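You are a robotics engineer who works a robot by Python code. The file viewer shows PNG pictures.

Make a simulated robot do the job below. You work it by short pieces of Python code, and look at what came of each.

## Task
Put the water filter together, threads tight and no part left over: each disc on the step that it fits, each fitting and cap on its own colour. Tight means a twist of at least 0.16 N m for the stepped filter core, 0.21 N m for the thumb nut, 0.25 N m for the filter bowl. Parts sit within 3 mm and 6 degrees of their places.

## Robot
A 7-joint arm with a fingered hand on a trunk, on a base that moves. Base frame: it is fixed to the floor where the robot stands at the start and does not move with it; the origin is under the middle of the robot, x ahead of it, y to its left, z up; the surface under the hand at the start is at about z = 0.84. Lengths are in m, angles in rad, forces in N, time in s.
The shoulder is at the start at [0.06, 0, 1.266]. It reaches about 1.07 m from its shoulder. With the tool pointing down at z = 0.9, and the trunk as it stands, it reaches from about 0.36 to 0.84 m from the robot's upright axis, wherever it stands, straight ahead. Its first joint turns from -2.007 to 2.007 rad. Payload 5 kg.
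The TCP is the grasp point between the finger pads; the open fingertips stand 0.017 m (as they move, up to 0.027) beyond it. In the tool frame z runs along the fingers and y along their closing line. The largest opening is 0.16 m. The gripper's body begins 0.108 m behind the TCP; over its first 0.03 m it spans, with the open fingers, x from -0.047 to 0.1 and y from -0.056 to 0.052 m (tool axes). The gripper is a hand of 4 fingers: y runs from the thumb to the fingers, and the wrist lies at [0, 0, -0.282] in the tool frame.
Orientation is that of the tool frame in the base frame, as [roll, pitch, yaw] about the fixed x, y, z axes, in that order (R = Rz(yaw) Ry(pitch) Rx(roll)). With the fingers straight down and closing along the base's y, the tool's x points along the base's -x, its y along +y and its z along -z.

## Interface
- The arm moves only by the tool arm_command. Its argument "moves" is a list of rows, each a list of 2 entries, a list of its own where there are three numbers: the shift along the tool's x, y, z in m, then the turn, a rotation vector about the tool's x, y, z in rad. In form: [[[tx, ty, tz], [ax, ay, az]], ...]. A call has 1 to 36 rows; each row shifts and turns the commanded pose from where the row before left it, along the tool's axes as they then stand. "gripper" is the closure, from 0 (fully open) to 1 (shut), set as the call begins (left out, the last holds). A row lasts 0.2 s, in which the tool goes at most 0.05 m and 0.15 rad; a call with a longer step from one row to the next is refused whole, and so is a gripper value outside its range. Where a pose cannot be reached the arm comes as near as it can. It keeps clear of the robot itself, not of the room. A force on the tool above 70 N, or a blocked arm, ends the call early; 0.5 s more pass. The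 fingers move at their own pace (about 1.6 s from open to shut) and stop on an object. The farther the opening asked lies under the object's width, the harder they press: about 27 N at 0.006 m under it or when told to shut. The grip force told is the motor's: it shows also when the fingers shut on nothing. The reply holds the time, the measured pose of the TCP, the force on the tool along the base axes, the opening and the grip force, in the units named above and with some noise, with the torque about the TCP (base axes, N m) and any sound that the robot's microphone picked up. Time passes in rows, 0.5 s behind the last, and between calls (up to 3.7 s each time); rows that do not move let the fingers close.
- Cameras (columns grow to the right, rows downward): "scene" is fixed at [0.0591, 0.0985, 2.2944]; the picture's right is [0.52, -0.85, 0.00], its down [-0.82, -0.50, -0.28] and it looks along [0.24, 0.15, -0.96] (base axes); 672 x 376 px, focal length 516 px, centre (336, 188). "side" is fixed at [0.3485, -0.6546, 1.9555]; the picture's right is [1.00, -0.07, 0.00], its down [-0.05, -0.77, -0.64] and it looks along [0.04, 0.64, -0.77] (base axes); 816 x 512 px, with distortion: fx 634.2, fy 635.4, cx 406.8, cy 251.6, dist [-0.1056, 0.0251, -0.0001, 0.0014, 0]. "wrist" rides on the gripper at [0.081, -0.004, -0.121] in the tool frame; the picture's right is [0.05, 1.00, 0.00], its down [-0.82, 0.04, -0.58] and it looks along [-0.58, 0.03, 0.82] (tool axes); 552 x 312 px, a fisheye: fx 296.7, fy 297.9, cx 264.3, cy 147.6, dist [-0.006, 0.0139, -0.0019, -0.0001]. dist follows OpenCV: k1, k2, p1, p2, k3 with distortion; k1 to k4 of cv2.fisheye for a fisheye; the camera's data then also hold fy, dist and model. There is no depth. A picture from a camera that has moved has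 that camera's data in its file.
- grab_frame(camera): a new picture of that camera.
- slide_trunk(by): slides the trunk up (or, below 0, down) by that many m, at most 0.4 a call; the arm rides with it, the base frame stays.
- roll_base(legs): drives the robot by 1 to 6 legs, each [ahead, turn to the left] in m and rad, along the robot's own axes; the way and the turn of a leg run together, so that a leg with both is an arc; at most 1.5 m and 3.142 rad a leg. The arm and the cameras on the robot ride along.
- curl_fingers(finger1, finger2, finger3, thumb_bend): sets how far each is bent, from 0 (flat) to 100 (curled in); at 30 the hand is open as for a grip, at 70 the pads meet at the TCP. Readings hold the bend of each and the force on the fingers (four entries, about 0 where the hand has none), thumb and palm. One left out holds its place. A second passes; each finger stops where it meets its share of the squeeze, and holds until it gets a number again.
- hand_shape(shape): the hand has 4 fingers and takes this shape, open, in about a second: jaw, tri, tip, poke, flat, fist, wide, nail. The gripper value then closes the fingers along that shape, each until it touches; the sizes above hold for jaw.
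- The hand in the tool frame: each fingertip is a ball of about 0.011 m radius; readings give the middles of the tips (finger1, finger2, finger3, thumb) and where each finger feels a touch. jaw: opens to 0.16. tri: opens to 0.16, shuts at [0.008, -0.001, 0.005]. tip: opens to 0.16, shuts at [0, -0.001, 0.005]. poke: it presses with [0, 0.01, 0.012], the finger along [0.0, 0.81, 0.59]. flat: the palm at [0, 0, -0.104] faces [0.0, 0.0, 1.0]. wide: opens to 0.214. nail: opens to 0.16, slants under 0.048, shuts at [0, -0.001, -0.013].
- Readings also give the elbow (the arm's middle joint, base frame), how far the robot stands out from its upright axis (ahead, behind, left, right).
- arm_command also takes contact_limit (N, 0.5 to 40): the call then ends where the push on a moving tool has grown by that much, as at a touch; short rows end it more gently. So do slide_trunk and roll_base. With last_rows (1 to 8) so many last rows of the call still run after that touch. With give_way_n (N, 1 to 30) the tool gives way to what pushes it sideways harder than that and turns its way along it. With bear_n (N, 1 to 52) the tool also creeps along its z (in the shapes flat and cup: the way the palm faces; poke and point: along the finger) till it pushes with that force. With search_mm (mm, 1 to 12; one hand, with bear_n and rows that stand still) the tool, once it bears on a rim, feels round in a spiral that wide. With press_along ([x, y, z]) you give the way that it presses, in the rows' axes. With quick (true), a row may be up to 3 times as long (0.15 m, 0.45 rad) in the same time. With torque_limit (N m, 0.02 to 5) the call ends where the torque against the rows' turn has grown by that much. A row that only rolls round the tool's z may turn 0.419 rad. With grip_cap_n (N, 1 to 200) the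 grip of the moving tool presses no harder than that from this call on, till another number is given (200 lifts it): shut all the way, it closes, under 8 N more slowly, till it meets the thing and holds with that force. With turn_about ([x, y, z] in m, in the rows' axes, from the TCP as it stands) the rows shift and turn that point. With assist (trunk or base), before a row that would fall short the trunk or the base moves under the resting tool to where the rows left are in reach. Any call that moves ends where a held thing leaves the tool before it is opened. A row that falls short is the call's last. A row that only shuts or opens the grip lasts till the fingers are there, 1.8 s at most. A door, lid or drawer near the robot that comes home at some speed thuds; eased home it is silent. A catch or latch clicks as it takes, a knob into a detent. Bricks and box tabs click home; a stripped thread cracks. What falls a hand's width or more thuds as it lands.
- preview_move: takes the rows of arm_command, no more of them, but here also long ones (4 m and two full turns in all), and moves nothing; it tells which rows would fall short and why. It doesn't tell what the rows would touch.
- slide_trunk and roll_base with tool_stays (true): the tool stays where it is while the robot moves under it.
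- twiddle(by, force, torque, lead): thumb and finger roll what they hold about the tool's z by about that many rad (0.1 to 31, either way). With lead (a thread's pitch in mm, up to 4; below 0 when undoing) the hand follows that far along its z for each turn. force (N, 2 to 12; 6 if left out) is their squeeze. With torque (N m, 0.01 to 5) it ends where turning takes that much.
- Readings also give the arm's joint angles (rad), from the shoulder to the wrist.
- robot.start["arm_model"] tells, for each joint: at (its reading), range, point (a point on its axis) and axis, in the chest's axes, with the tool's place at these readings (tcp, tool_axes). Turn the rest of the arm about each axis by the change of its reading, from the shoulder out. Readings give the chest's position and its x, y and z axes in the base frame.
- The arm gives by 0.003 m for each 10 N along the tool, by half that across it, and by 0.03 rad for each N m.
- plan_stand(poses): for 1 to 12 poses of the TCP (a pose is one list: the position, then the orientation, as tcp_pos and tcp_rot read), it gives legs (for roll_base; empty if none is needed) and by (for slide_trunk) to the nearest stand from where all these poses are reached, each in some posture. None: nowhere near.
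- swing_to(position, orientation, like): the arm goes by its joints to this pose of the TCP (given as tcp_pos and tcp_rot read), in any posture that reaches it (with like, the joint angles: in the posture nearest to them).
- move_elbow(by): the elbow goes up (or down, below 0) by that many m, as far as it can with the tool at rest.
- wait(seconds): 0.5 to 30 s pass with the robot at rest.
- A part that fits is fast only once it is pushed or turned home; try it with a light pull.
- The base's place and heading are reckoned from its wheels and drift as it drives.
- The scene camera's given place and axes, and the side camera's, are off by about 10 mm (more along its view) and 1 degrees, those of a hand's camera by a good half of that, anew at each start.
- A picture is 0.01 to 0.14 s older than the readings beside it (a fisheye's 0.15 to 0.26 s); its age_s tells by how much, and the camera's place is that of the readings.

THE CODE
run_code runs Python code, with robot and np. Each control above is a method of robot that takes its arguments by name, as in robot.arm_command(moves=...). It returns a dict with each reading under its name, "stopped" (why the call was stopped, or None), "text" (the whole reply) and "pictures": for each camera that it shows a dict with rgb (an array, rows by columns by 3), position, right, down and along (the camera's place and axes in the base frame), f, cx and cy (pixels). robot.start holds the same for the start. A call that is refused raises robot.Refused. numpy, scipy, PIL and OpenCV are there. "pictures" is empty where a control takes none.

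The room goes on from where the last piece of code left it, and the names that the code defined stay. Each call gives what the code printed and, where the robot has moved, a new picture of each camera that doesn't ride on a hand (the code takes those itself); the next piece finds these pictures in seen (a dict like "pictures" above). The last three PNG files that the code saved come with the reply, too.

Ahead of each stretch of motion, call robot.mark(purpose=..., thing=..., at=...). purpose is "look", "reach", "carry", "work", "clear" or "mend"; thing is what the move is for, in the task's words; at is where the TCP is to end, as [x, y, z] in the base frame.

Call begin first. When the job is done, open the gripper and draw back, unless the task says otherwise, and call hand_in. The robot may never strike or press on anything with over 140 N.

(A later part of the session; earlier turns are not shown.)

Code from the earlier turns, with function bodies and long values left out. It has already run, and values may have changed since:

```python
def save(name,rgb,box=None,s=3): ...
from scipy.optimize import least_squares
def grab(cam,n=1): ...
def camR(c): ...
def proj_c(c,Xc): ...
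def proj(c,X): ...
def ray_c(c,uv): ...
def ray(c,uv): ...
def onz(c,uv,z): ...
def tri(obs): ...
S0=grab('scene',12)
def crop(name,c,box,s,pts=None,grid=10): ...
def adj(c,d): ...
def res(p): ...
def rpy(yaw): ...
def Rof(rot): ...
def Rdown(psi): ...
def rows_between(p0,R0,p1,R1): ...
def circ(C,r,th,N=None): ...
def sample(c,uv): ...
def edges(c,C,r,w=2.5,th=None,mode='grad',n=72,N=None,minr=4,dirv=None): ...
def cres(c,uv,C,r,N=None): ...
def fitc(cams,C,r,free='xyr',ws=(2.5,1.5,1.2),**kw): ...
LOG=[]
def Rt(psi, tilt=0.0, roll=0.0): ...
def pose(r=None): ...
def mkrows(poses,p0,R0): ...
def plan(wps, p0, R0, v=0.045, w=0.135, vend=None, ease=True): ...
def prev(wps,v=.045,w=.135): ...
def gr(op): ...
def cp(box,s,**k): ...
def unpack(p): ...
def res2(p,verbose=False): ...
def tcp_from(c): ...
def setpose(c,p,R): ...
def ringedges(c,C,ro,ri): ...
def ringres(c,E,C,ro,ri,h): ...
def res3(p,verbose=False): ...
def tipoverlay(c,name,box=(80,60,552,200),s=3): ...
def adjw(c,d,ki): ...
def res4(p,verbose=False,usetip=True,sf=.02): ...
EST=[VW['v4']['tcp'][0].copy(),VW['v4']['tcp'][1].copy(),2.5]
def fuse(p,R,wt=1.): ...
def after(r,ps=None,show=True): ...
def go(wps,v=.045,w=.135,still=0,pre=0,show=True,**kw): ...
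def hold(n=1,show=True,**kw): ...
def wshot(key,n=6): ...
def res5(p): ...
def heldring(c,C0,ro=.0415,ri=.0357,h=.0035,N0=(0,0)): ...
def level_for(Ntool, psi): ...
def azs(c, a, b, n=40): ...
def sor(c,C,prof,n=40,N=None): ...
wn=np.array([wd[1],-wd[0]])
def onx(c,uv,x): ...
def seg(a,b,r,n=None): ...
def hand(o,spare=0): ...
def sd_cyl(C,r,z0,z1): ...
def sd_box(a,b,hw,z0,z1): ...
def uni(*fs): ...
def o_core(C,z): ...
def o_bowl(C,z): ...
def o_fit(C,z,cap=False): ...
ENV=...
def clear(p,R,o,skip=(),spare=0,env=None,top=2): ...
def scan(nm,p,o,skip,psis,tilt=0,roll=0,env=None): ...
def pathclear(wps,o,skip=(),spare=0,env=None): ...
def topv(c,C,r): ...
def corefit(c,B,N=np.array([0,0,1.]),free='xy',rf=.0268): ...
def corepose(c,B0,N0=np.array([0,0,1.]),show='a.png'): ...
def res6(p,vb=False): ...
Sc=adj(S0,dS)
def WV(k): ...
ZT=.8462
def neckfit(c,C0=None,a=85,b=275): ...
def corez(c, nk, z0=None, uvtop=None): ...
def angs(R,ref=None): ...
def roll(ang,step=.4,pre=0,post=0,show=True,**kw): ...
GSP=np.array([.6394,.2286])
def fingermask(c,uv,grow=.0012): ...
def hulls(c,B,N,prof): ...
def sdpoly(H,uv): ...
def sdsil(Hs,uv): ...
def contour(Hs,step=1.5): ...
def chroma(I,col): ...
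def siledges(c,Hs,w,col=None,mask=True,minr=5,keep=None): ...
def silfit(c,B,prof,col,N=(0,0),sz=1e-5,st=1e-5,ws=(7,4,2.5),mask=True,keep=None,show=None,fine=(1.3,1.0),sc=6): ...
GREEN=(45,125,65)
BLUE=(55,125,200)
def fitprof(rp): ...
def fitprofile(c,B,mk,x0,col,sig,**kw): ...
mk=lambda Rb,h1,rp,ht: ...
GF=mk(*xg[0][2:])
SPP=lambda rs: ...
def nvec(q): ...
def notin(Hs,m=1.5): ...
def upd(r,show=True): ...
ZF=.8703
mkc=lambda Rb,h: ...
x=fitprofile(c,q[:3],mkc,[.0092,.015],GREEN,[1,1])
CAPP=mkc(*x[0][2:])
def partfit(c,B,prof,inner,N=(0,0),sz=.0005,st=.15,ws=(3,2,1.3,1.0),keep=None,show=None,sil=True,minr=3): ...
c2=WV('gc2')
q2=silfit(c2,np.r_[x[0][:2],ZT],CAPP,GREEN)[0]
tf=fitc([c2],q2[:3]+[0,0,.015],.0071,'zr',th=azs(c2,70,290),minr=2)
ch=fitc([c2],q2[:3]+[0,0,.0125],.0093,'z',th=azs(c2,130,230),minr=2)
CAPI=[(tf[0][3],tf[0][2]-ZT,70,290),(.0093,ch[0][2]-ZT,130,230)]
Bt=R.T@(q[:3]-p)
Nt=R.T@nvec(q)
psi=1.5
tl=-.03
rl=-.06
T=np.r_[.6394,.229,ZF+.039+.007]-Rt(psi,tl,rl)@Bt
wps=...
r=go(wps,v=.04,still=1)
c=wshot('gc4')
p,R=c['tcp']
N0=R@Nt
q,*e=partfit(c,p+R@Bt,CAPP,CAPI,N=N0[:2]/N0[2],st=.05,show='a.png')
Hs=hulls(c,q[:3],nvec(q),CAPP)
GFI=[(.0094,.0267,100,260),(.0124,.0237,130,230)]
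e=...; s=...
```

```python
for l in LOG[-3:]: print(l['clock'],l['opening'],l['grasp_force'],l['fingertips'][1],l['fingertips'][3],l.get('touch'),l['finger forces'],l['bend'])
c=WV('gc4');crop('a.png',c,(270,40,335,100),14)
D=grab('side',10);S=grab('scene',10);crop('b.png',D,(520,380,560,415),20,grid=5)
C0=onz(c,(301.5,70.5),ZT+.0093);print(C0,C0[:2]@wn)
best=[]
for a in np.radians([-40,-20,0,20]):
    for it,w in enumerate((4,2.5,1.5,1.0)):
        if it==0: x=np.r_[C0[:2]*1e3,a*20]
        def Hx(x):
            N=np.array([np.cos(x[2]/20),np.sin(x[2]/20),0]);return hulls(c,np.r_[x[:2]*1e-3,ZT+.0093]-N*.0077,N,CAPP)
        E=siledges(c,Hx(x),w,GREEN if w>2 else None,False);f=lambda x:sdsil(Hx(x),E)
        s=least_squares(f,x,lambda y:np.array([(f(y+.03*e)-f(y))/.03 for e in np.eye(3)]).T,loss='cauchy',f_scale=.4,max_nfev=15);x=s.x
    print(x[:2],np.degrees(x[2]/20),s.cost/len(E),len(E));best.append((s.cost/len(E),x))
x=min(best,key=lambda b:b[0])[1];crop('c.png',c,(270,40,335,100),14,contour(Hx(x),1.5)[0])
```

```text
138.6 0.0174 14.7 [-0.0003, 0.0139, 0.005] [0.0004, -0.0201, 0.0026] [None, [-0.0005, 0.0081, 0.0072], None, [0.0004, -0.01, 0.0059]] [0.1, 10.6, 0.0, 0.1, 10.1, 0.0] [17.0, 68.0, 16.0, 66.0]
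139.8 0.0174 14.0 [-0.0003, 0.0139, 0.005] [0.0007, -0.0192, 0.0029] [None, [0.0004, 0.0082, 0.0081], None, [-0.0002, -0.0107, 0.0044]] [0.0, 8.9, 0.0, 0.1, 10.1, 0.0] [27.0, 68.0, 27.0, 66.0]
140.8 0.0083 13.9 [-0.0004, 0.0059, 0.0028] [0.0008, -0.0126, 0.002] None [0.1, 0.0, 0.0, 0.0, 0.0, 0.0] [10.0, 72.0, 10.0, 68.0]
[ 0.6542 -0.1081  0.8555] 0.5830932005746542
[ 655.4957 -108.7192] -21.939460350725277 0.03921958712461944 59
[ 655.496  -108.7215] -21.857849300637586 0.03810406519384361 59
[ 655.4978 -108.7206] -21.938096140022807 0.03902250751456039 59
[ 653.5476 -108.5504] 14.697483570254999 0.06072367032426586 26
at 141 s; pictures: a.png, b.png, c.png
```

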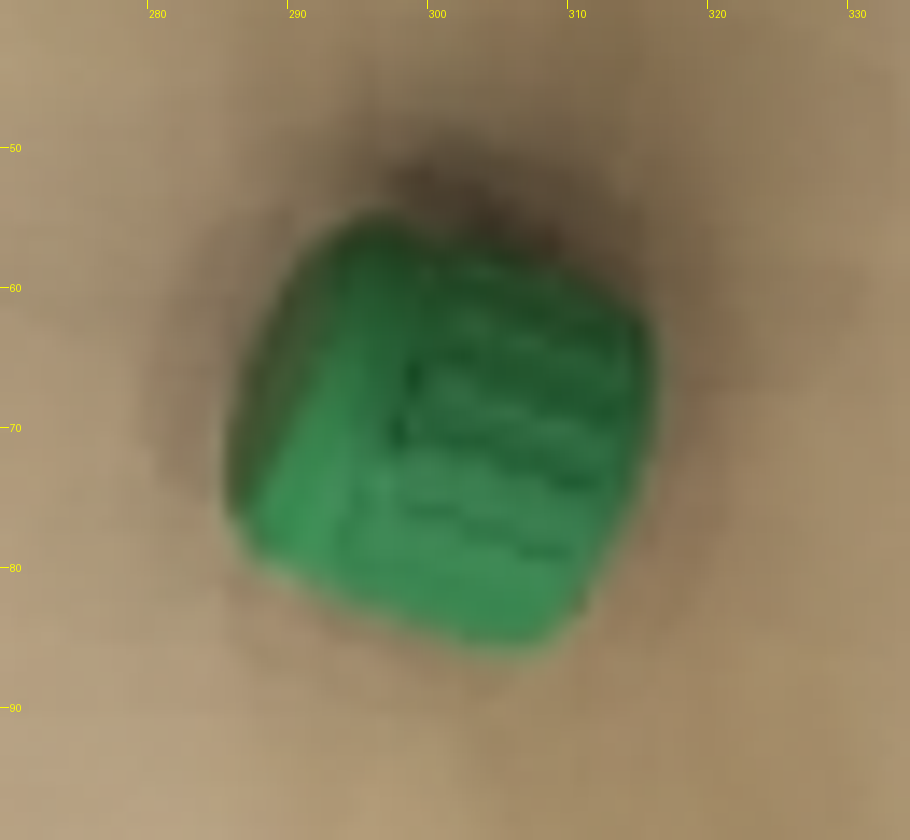

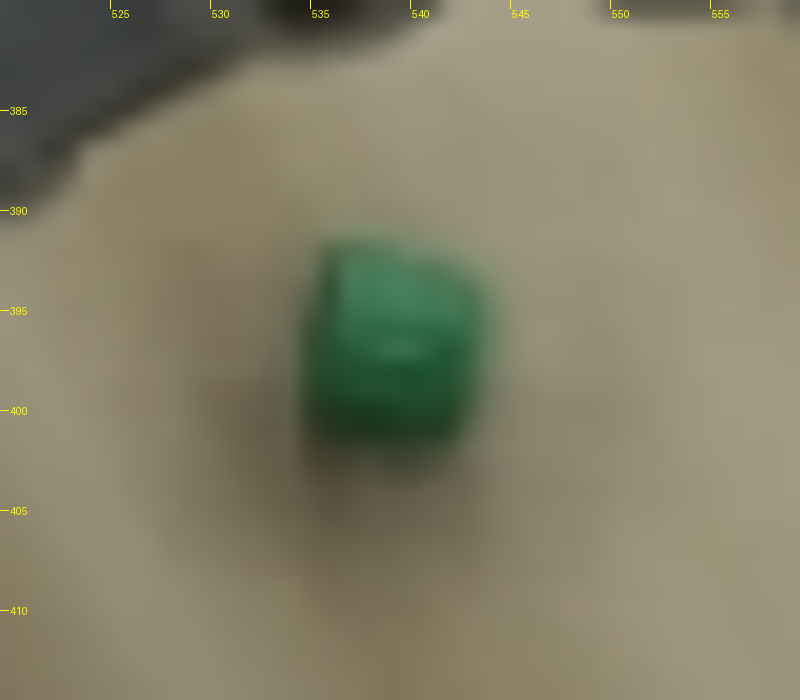

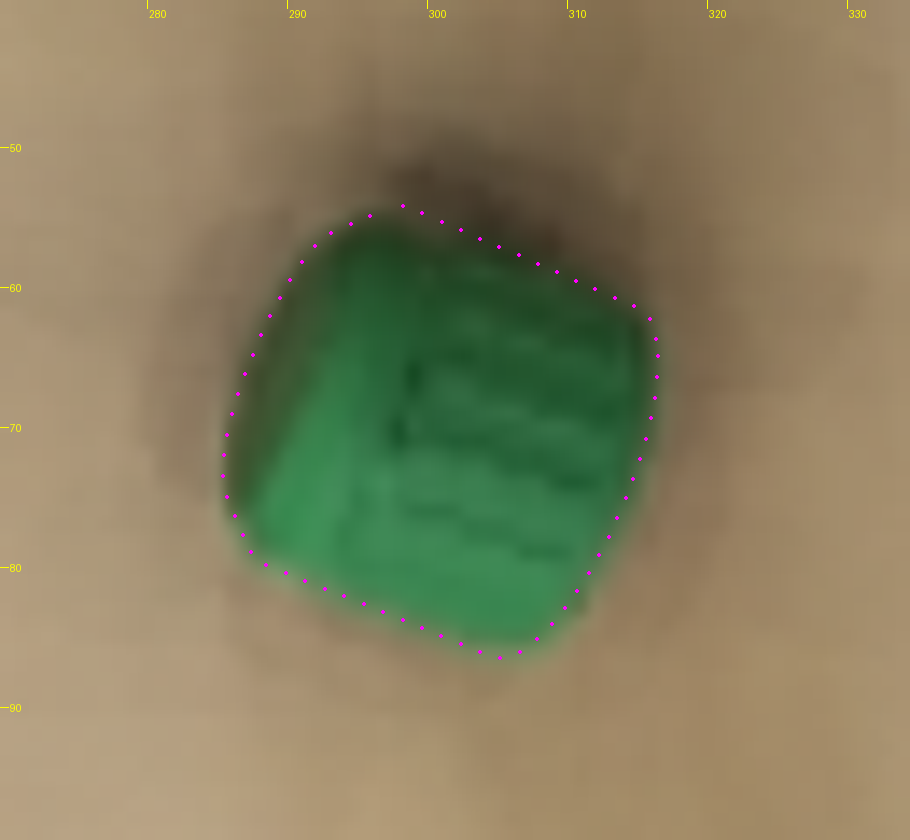

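```python
CAPL=np.r_[x[:2]*1e-3,ZT+.0093];CAPA=x[2]/20;print(CAPL,CAPA)
print(clear(EST[0],EST[1],.16))
robot.mark(purpose='mend',thing='green cap',at=[float(CAPL[0]),float(CAPL[1]),.85])
r=after(robot.hand_shape(shape='nail'));print(r['fingertips'],r['bend'])
psi=CAPA+np.pi
wps=[(CAPL[0]+.003,CAPL[1],.915,psi,.1)];print(pathclear(wps,.1));prev(wps)
r=go(wps,gripper=gr(.03),still=1);print(r['fingertips'],r['bend'],r['joint angles'])
c=wshot('m1');save('a.png',c['rgb'],None,2.5)
D=grab('side',8);crop('b.png',D,(470,300,620,440),7)
```

```text
[ 0.6555 -0.1087  0.8555] -0.38149143770086574
[(26.7, 'th', 'mull'), (53.3, 'wrist', 'mull')]
t 141.7 stop: None | pos [ 0.682  -0.109   0.9389] psi/tilt [ 1.537 -0.001 -0.04 ] F [0.2, 0.2, -0.2] M [-0.02, 0.0, 0.0] open 0.1592 grip 0.1
[[0.03, 0.1239, -0.014], [-0.001, 0.0863, 0.0084], [-0.0301, 0.1236, -0.0137], [-0.0002, -0.0882, 0.0066]] [3.0, 32.0, 3.0, 31.0]
((36.7, 'th', 'mull'), array([ 0.68 , -0.109,  0.936]))
11 every row is in reach
t 144.6 stop: None | pos [ 0.6572 -0.1075  0.9167] psi/tilt [2.765 0.098 0.001] F [-0.4, -0.4, 0.0] M [-0.03, 0.01, 0.01] open 0.0316 grip 0.1
[[0.0297, 0.1243, -0.014], [-0.0006, 0.025, -0.0122], [-0.0304, 0.1256, -0.0143], [-0.0003, -0.0289, -0.0145]] [2.0, 67.0, 2.0, 52.0] [-0.211, 1.061, -0.621, 1.442, 0.384, 1.138, 1.018]
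shot m1 tcp [ 0.6575 -0.108   0.916 ] [2.764  0.0983 0.0007]
at 145 s; pictures: scene, side, a.png, b.png
```

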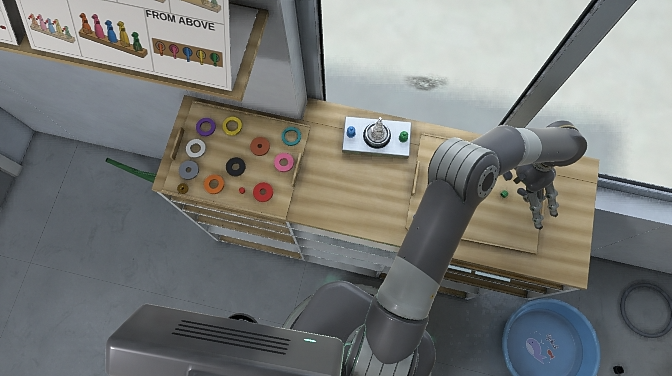

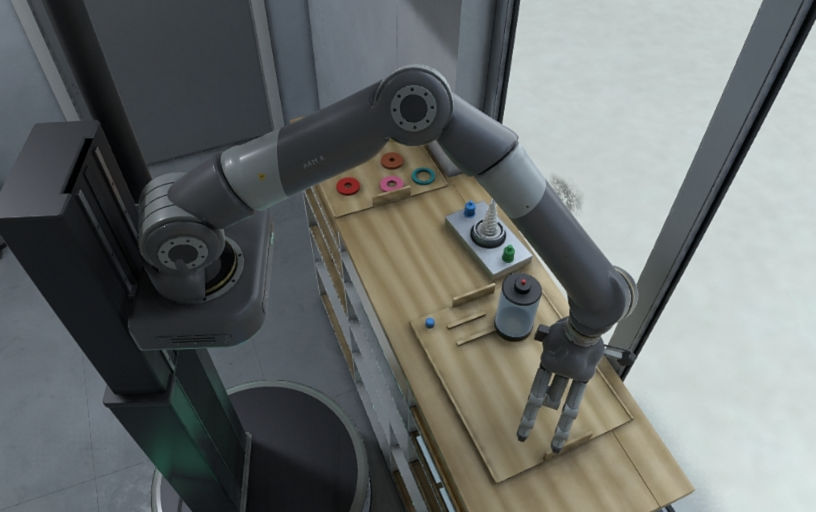

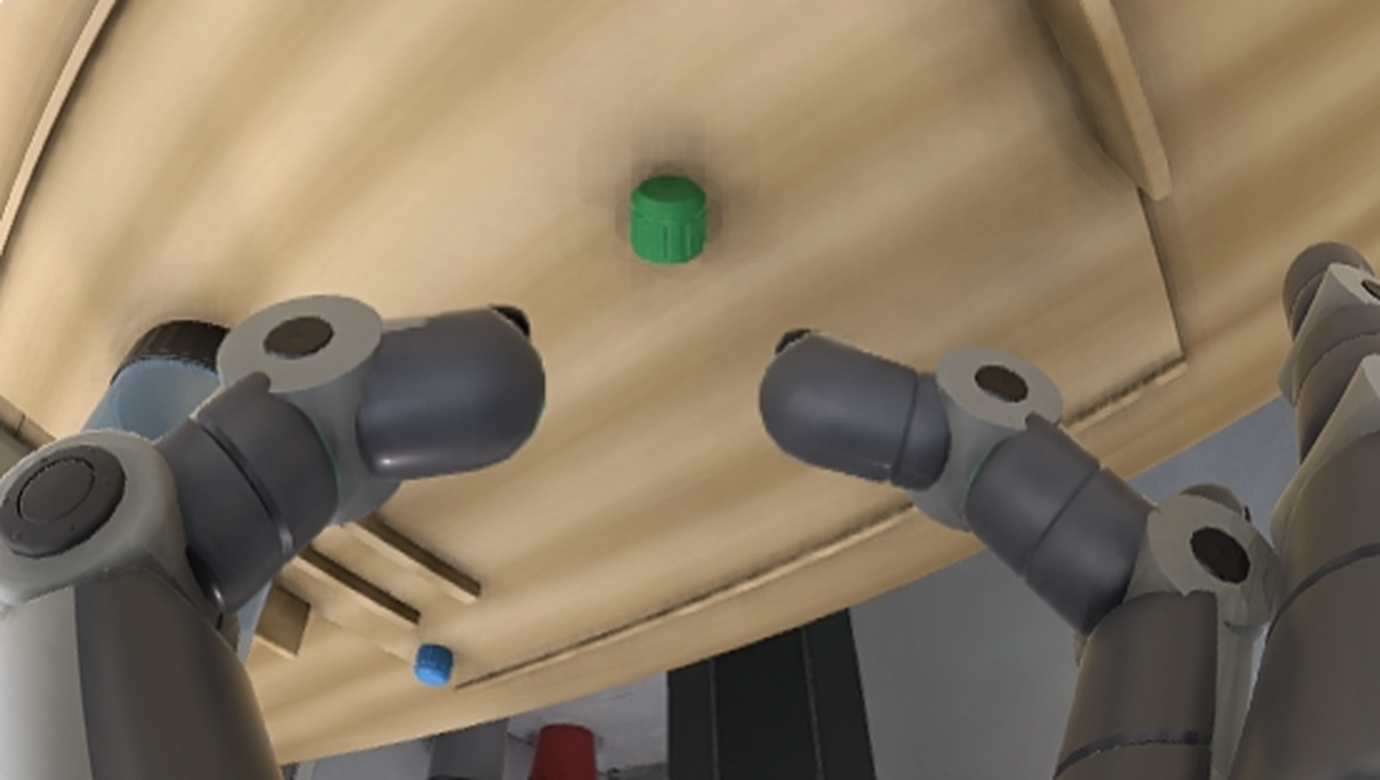

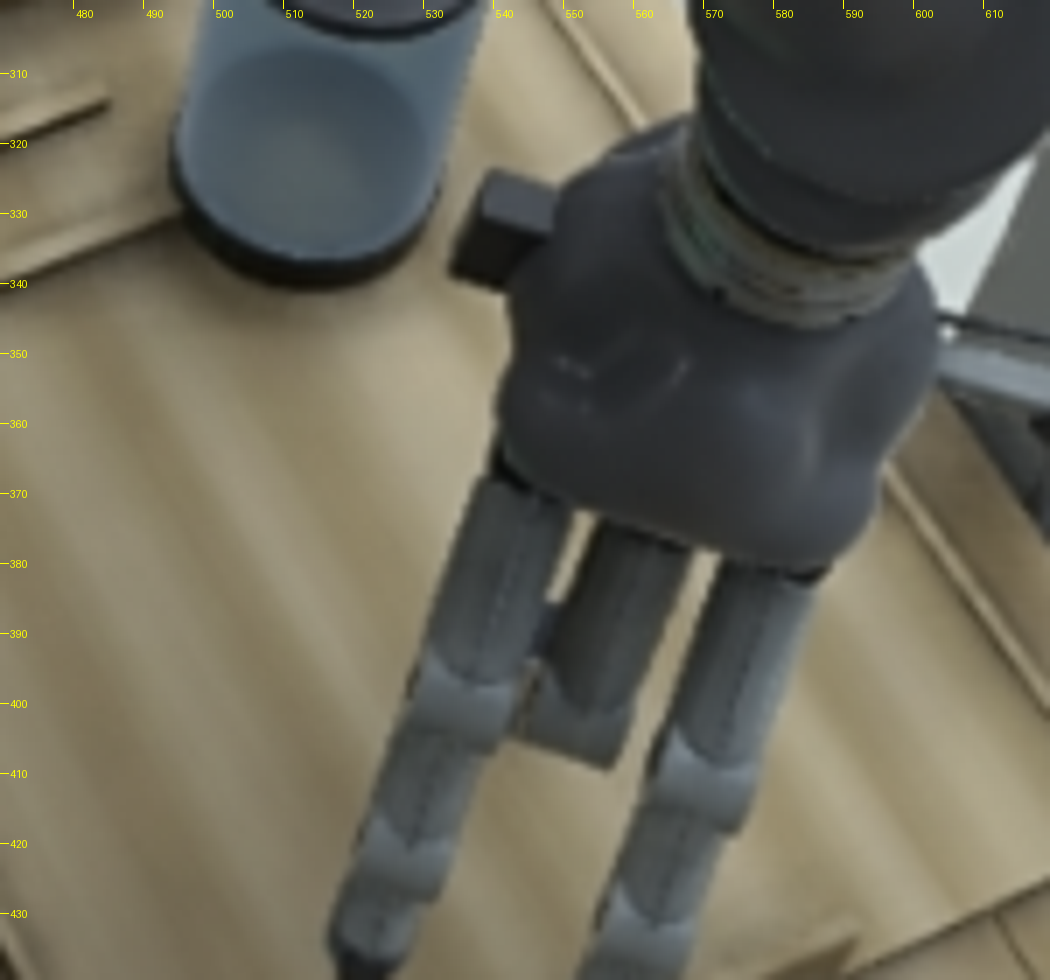

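```python
print([onx(c,np.array(u)/2.5-.5,x_).round(4).tolist() for u,x_ in zip([(1001,382),(1220,555),(298,337),(55,494)],(.011,.011,.013,.014))])
print('nails',[onx(c,np.array(u)/2.5-.5,.005).round(4).tolist() for u in[(530,322),(500,306),(778,345),(805,331)]])
def lyingfit(c,C,A,show=None):
    x=np.r_[C[:2]*1e3,A*20]
    def Hx(x):
        N=np.array([np.cos(x[2]/20),np.sin(x[2]/20),0]);return hulls(c,np.r_[x[:2]*1e-3,ZT+.0093]-N*.0077,N,CAPP)
    for w in(6,4,2.5,1.5,1.0):
        E=siledges(c,Hx(x),w,GREEN if w>2 else None,False);f=lambda x:sdsil(Hx(x),E)
        s=least_squares(f,x,lambda y:np.array([(f(y+.03*e)-f(y))/.03 for e in np.eye(3)]).T,loss='cauchy',f_scale=max(.4,w/4),max_nfev=15);x=s.x
    if show:
        P=contour(Hx(x),2)[0];m=P.mean(0).astype(int);crop(show,c,(m[0]-70,m[1]-50,m[0]+70,m[1]+70),7,P)
    return np.r_[x[:2]*1e-3,ZT+.0093],x[2]/20,s.cost/len(E)
CAPL,CAPA,e=lyingfit(c,CAPL,CAPA,'a.png');print(CAPL,CAPA,e)
_hand=hand;SHAPE='nail'
def hand(o,spare=0):
    H=_hand(o,spare)
    if SHAPE=='nail' and o<.05:
        k=(o-.0316)/2
        ft=[0,.025+k,-.0122];fd=[0,.052+k,-.021];fp=[0,.068+k/2,-.058];fb=[0,.045,-.10]
        H['f2']=np.r_[seg(ft,fd,.0112),seg(fd,fp,.0135),seg(fp,fb,.015)]
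        tt=[0,-.0289-k,-.0145];td=[0,-.055-k,-.021];tp=[0,-.072-k/2,-.057];tb=[0,-.04,-.11]
        H['th']=np.r_[seg(tt,td,.0118),seg(td,tp,.0155),seg(tp,tb,.017)]
    return H
ENV['floor']=lambda P:P[:,2]-ZT
PN=np.array([0,-.002,-.0133])
for psi in(2.45,2.55,2.65,2.76):
    for tl,rl in((0,-.04),(.2,-.05),(.25,-.07)):
        Rg=Rt(psi,tl,rl);g=CAPL+[0,0,.0035]-Rg@PN;print(psi,tl,rl,clear(g,Rg,.028,top=5))
```

```text
[[0.011, 0.0498, -0.0214], [0.011, 0.0707, -0.0579], [0.013, -0.0545, -0.0211], [0.014, -0.0749, -0.0576]]
nails [[0.005, -0.0227, -0.0022], [0.005, -0.0285, 0.0025], [0.005, 0.0178, -0.0055], [0.005, 0.0231, -0.0008]]
[ 0.6487 -0.1063  0.8555] -0.2973049893869144 0.03074133750560943
2.45 0 -0.04 [(1.2, 'th', 'floor'), (1.5, 'f2', 'floor'), (5.0, 'f1', 'floor'), (5.0, 'f3', 'floor'), (23.4, 'f1', 'RH2')]
2.45 0.2 -0.05 [(0.1, 'f1', 'floor'), (0.9, 'th', 'floor'), (1.8, 'f2', 'floor'), (12.1, 'f3', 'floor'), (15.9, 'f1', 'RH2')]
2.45 0.25 -0.07 [(0.5, 'th', 'floor'), (1.0, 'f1', 'floor'), (2.2, 'f2', 'floor'), (14.3, 'f1', 'RH2'), (15.9, 'f3', 'floor')]
2.55 0 -0.04 [(1.2, 'th', 'floor'), (1.5, 'f2', 'floor'), (5.0, 'f1', 'floor'), (5.0, 'f3', 'floor'), (12.0, 'f1', 'RH2')]
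2.55 0.2 -0.05 [(0.1, 'f1', 'floor'), (0.9, 'th', 'floor'), (1.8, 'f2', 'floor'), (6.3, 'f1', 'RH2'), (12.1, 'f3', 'floor')]
2.55 0.25 -0.07 [(0.5, 'th', 'floor'), (1.0, 'f1', 'floor'), (2.2, 'f2', 'floor'), (5.1, 'f1', 'RH2'), (15.9, 'f3', 'floor')]
2.65 0 -0.04 [(-0.2, 'f1', 'RH2'), (1.2, 'th', 'floor'), (1.5, 'f2', 'floor'), (5.0, 'f1', 'floor'), (5.0, 'f3', 'floor')]
2.65 0.2 -0.05 [(-4.1, 'f1', 'RH2'), (0.1, 'f1', 'floor'), (0.9, 'th', 'floor'), (1.8, 'f2', 'floor'), (12.1, 'f3', 'floor')]
2.65 0.25 -0.07 [(-5.2, 'f1', 'RH2'), (0.5, 'th', 'floor'), (1.0, 'f1', 'floor'), (2.2, 'f2', 'floor'), (15.9, 'f3', 'floor')]
2.76 0 -0.04 [(-11.6, 'f1', 'RH2'), (1.2, 'th', 'floor'), (1.5, 'f2', 'floor'), (5.0, 'f1', 'floor'), (5.0, 'f3', 'floor')]
2.76 0.2 -0.05 [(-13.7, 'f1', 'RH2'), (0.1, 'f1', 'floor'), (0.9, 'th', 'floor'), (1.8, 'f2', 'floor'), (12.1, 'f3', 'floor')]
2.76 0.25 -0.07 [(-14.1, 'f1', 'RH2'), (0.5, 'th', 'floor'), (1.0, 'f1', 'floor'), (2.2, 'f2', 'floor'), (15.9, 'f3', 'floor')]
at 145 s; pictures: a.png
```

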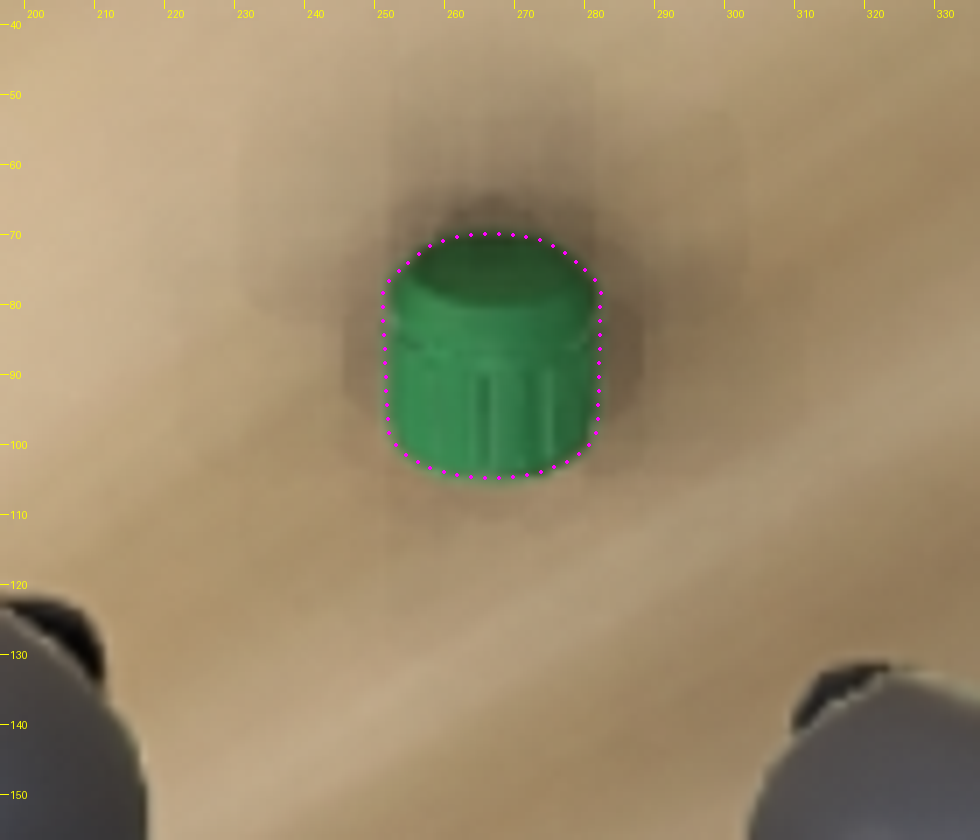

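```python
def blob(c,uv,col,R=8):
    u,v=np.round(uv).astype(int);I=c['f32'][v-R:v+R+1,u-R:u+R+1];w=np.clip(1-chroma(I,col)/.16,0,1);Y,X=np.mgrid[v-R:v+R+1,u-R:u+R+1]
    return np.array([(w*X).sum(),(w*Y).sum()])/w.sum(),w.sum()
S=grab('scene',10)
print('scene now',onz(Sc,blob(S,(505,194),GREEN)[0],ZT+.009),' scene start (gcap)',onz(Sc,blob(S0,(514,185),GREEN)[0],ZT+.008))
c=wshot('m1');print(lyingfit(c,CAPL,CAPA))
print('blue cap from here',silfit(c,np.r_[.453,.0757,ZT],CAPP,BLUE,mask=False))
```

```text
scene now [ 0.6499 -0.1085  0.8552]  scene start (gcap) [ 0.6873 -0.1218  0.8542]
shot m1 tcp [ 0.6573 -0.1079  0.916 ] [2.7638 0.0984 0.0008]
(array([ 0.6486, -0.1063,  0.8555]), np.float64(-0.29912564447378065), np.float64(0.034199770317017715))
blue cap from here (array([ 0.4486,  0.0805,  0.8462,  0.    , -0.    ]), 0.2, 0.03, 35)
at 145 s; pictures: none, as the robot has not moved
```

```python
psi,tl,rl=2.57,.2,-.055;Rg=Rt(psi,tl,rl);g=CAPL+[0,0,.0035]-Rg@PN
print(clear(g,Rg,.03,top=5))
r=go([(g[0],g[1],g[2]+.035,psi,tl,rl),(g[0],g[1],g[2]+.008,psi,tl,rl)],v=.02,w=.1,still=1)
c=wshot('m2');p,R=c['tcp'];CAPL,CAPA,e=lyingfit(c,CAPL,CAPA,'a.png');print(CAPL,CAPA,e,R.T@(CAPL-p));save('b.png',c['rgb'],None,2.5)
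```

```text
[(0.7, 'f1', 'floor'), (0.8, 'th', 'floor'), (1.9, 'f2', 'floor'), (4.9, 'f1', 'RH2'), (12.7, 'f3', 'floor')]
t 146.1 stop: None | pos [ 0.6454 -0.107   0.8535] psi/tilt [ 2.567  0.203 -0.055] F [-0.1, -0.1, -0.5] M [-0.01, 0.01, 0.02] open 0.0318 grip 0.0
shot m2 tcp [ 0.6452 -0.1069  0.8535] [ 2.5659  0.2023 -0.0539]
[ 0.6494 -0.1062  0.8555] -0.36667616627709265 0.04109293475087853 [ 0.0027 -0.0027 -0.0028]
at 146 s; pictures: scene, side, a.png, b.png
```

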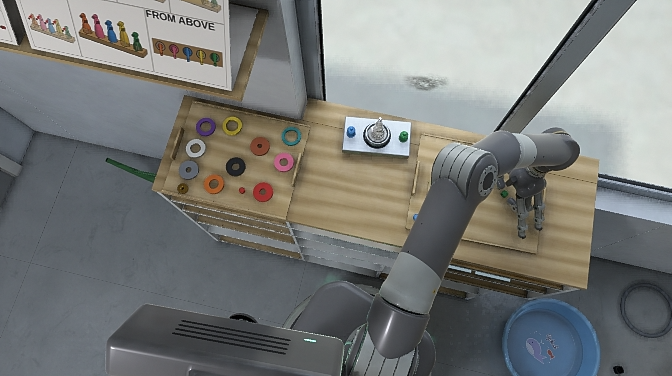

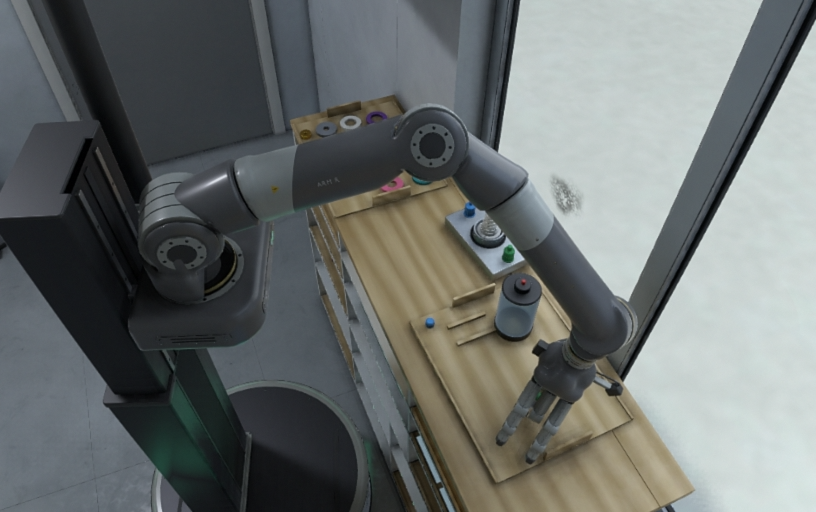

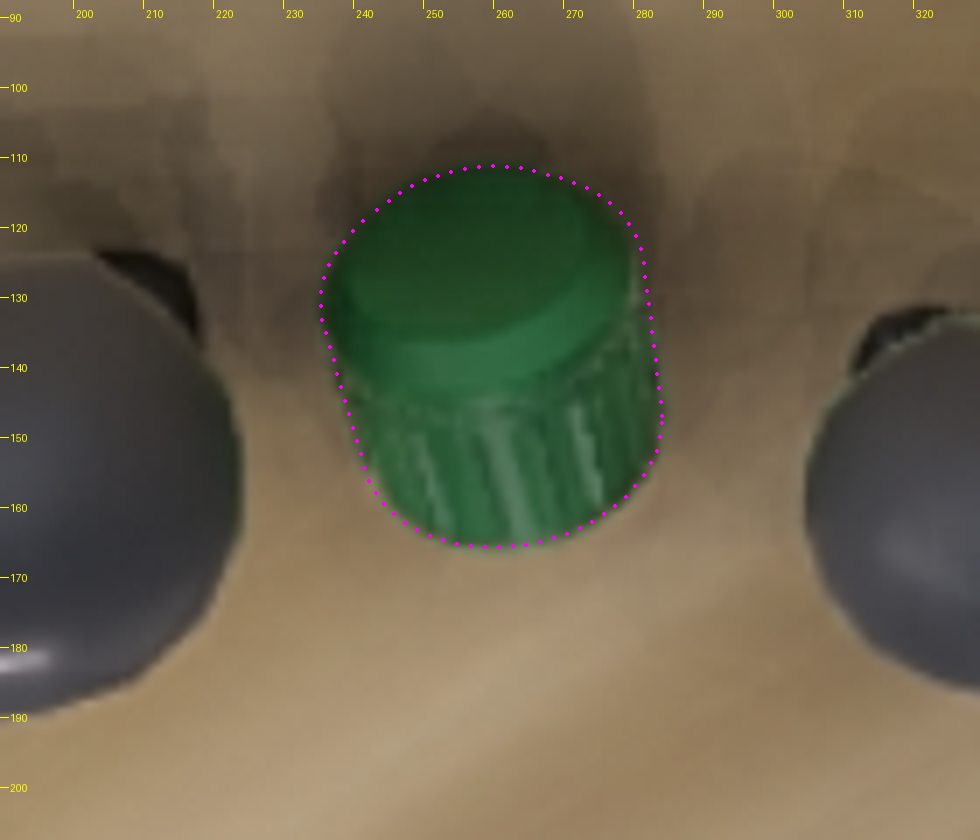

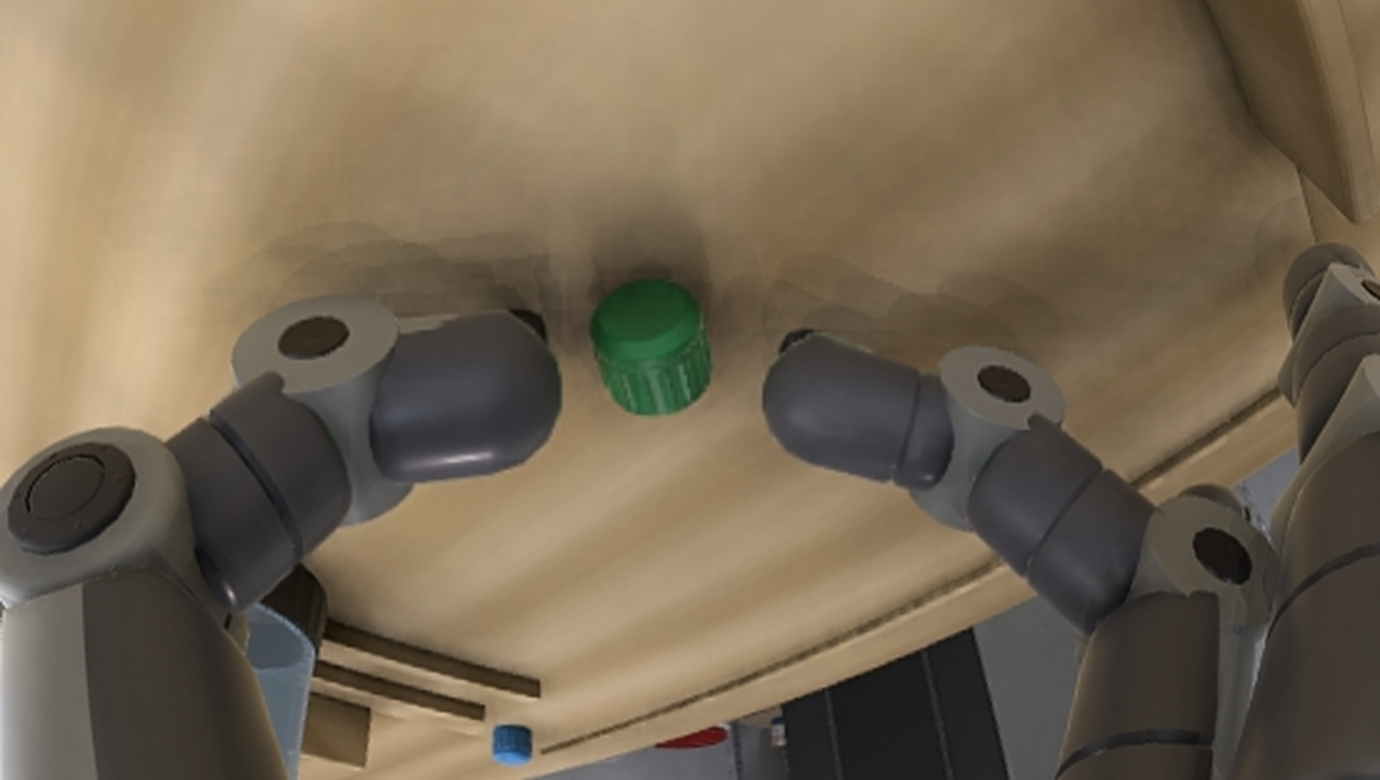

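```python
g=CAPL+[0,0,.0035]-Rg@np.array([0,-.0015,-.0133])
r=go([(g[0],g[1],g[2]+.003,psi,tl,rl),(g[0],g[1],g[2]-.003,psi,tl,rl)],v=.002,contact_limit=2);print(r['finger forces'],r.get('touch'))
r=hold(10,gripper=1,grip_cap_n=5,bear_n=2);print(r['finger forces'],r.get('touch'),r['fingertips'],r['bend'])
c=wshot('m3');p,R=c['tcp'];crop('a.png',c,(190,90,330,210),7)
```

```text
t 148.0 stop: stopped in row 7: the force on the tool changed by as much as was asked; the commanded pose now lies on the row's line, as far along as the tool got | pos [ 0.6473 -0.1061  0.8468] psi/tilt [ 2.567  0.202 -0.053] F [-0.8, 0.4, 1.8] M [0.03, -0.01, -0.03] open 0.0309 grip 0.2
[0.0, 0.0, 0.1, 0.0, 1.5, 0.0] [None, None, None, [0.0075, -0.0255, -0.0015]]
t 151.9 stop: None | pos [ 0.6457 -0.1082  0.8497] psi/tilt [ 2.562  0.197 -0.07 ] F [-0.9, -1.9, 4.1] M [-0.48, 0.15, -0.05] open 0.0119 grip 4.5
[4.3, 4.0, 0.1, 0.0, 3.6, 0.0] [[0.0321, 0.1085, 0.005], [0.0004, 0.0071, -0.0104], None, [0.0029, -0.0112, -0.0111]] [[0.0296, 0.1101, -0.004], [-0.0002, 0.0151, -0.0127], [-0.0298, 0.1002, 0.0013], [0.0, -0.0212, -0.0144]] [15.0, 73.0, 23.0, 57.0]
shot m3 tcp [ 0.6459 -0.1082  0.8493] [ 2.5613  0.1964 -0.069 ]
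at 152 s; pictures: scene, side, a.png
```

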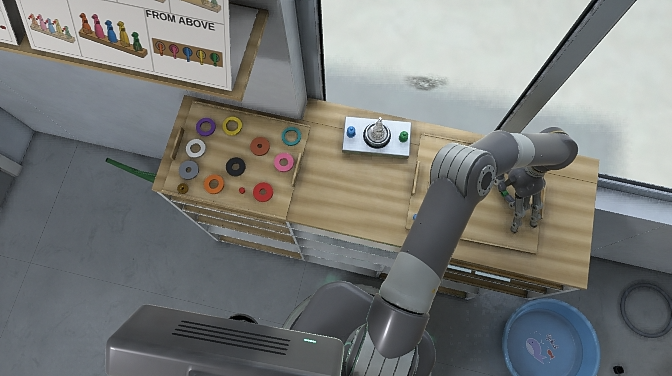

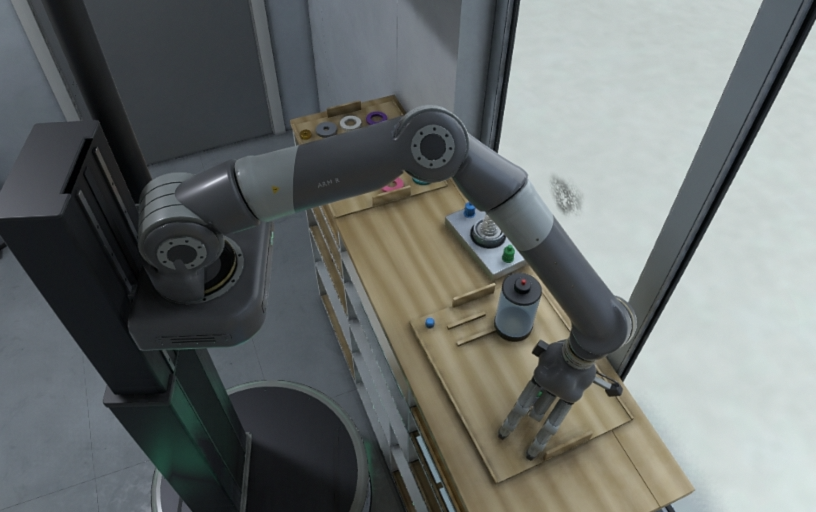

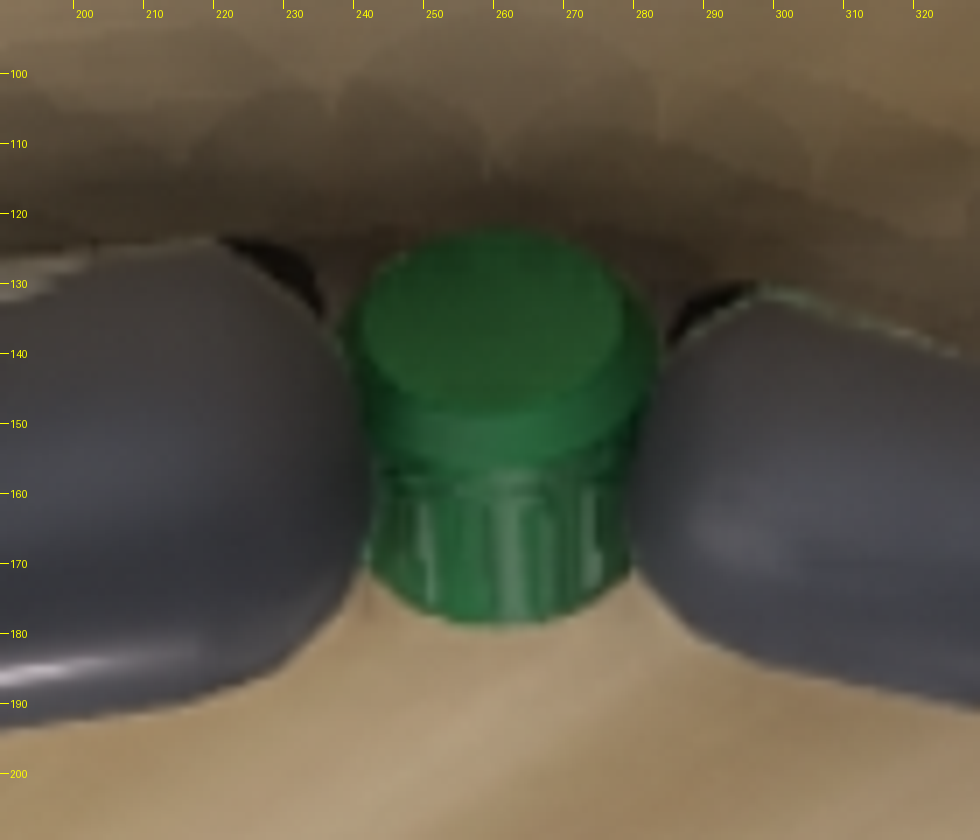

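```python
def capany(c,Cc,N,show=None,sz=.0007):
    # free cap: centre Cc, axis N (to its top)
    N=N/np.linalg.norm(N);u=np.cross(N,c['tcp'][1][:,1]);u/=np.linalg.norm(u);v=np.cross(N,u)
    def ps(x): n=N+u*x[3]*.03+v*x[4]*.03;n/=np.linalg.norm(n);return Cc+x[:3]*1e-3-n*.0077,n
    x=np.zeros(5);th=np.linspace(0,2*np.pi,36,endpoint=False);dv_=(Cc-c['position']);dv_/=np.linalg.norm(dv_)
    for w in(6,4,2.5,1.5,1.0):
        B,n=ps(x);E=siledges(c,hulls(c,B,n,CAPP),w,GREEN if w>2 else None)
        Et=edges(c,B+n*.0155,.0071,min(w,2),th,N=n,minr=3) if w<3 else np.zeros((0,2))
        if len(Et): Et=Et[~fingermask(c,Et,0)]
        def f(x):
            B,n=ps(x);return np.r_[sdsil(hulls(c,B,n,CAPP),E),cres(c,Et,B+n*.0155,.0071,n),(x[:3]@dv_)*1e-3/sz*.3]
        s=least_squares(f,x,lambda y:np.array([(f(y+.03*e)-f(y))/.03 for e in np.eye(5)]).T,loss='cauchy',f_scale=max(.4,w/4),max_nfev=15);x=s.x
    B,n=ps(x)
    if show: crop(show,c,(190,90,330,210),7,np.r_[contour(hulls(c,B,n,CAPP),2)[0],proj(c,circ(B+n*.0155,.0071,th,n))])
    return B+n*.0077,n,np.median(abs(s.fun))
p,R=c['tcp'];Ct0=np.array([.001,-.002,-.009]);Nt0=np.array([np.cos(.2),0,-np.sin(.2)])
Cc,n,e=capany(c,p+R@Ct0,R@Nt0,'a.png');Ct=R.T@(Cc-p);Nt=R.T@n;print(Ct,Nt,e)
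r=go([(p[0],p[1],p[2]+.012,2.57,.15,-.05),(p[0],p[1],p[2]+.035,2.57,-.15,-.04)],v=.008,w=.1);print(r['finger forces'],r.get('touch'))
assert not r['stopped']
r=after(robot.curl_fingers(finger1=100,finger3=100),(EST[0].copy(),EST[1]));print(r['finger forces'],r.get('touch'),r['fingertips'],r['bend'])
c=wshot('m4');p,R=c['tcp'];save('b.png',c['rgb'],None,2.5)
Cc,n,e=capany(c,p+R@Ct,R@Nt,'a.png');Ct=R.T@(Cc-p);Nt=R.T@n;print(Ct,Nt,e)
D=grab('side',8);crop('c.png',D,(470,310,620,440),7)
```

```text
[ 0.0011 -0.0022 -0.0092] [ 0.9767 -0.033  -0.2121] 0.2395513735384256
t 153.7 stop: None | pos [ 0.6443 -0.106   0.8825] psi/tilt [ 2.573 -0.148 -0.031] F [0.5, -0.3, 0.3] M [0.0, -0.02, 0.0] open 0.0119 grip 4.9
[0.0, 3.9, 0.0, 0.1, 3.5, 0.0] [None, [0.0007, 0.0067, -0.0108], None, [0.0032, -0.0111, -0.011]]
t 155.0 stop: None | pos [ 0.6446 -0.1065  0.8828] psi/tilt [ 2.573 -0.148 -0.031] F [-0.1, -0.9, 0.2] M [-0.02, 0.01, -0.01] open 0.0998 grip 3.9
[0.0, 3.9, 0.0, 0.0, 3.6, 0.1] [None, [0.0, 0.0071, -0.01], None, [0.0032, -0.0106, -0.0105]] [[0.0304, 0.0878, 0.0086], [-0.0002, 0.0151, -0.0127], [-0.0288, 0.0887, 0.0081], [0.0, -0.0212, -0.0144]] [31.0, 73.0, 30.0, 57.0]
shot m4 tcp [ 0.6445 -0.1066  0.883 ] [ 2.5718 -0.1482 -0.0294]
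[ 0.0022 -0.0025 -0.0112] [ 0.9009 -0.0936 -0.4237] 0.2508697631450032
at 155 s; pictures: scene, side, b.png, a.png, c.png
```

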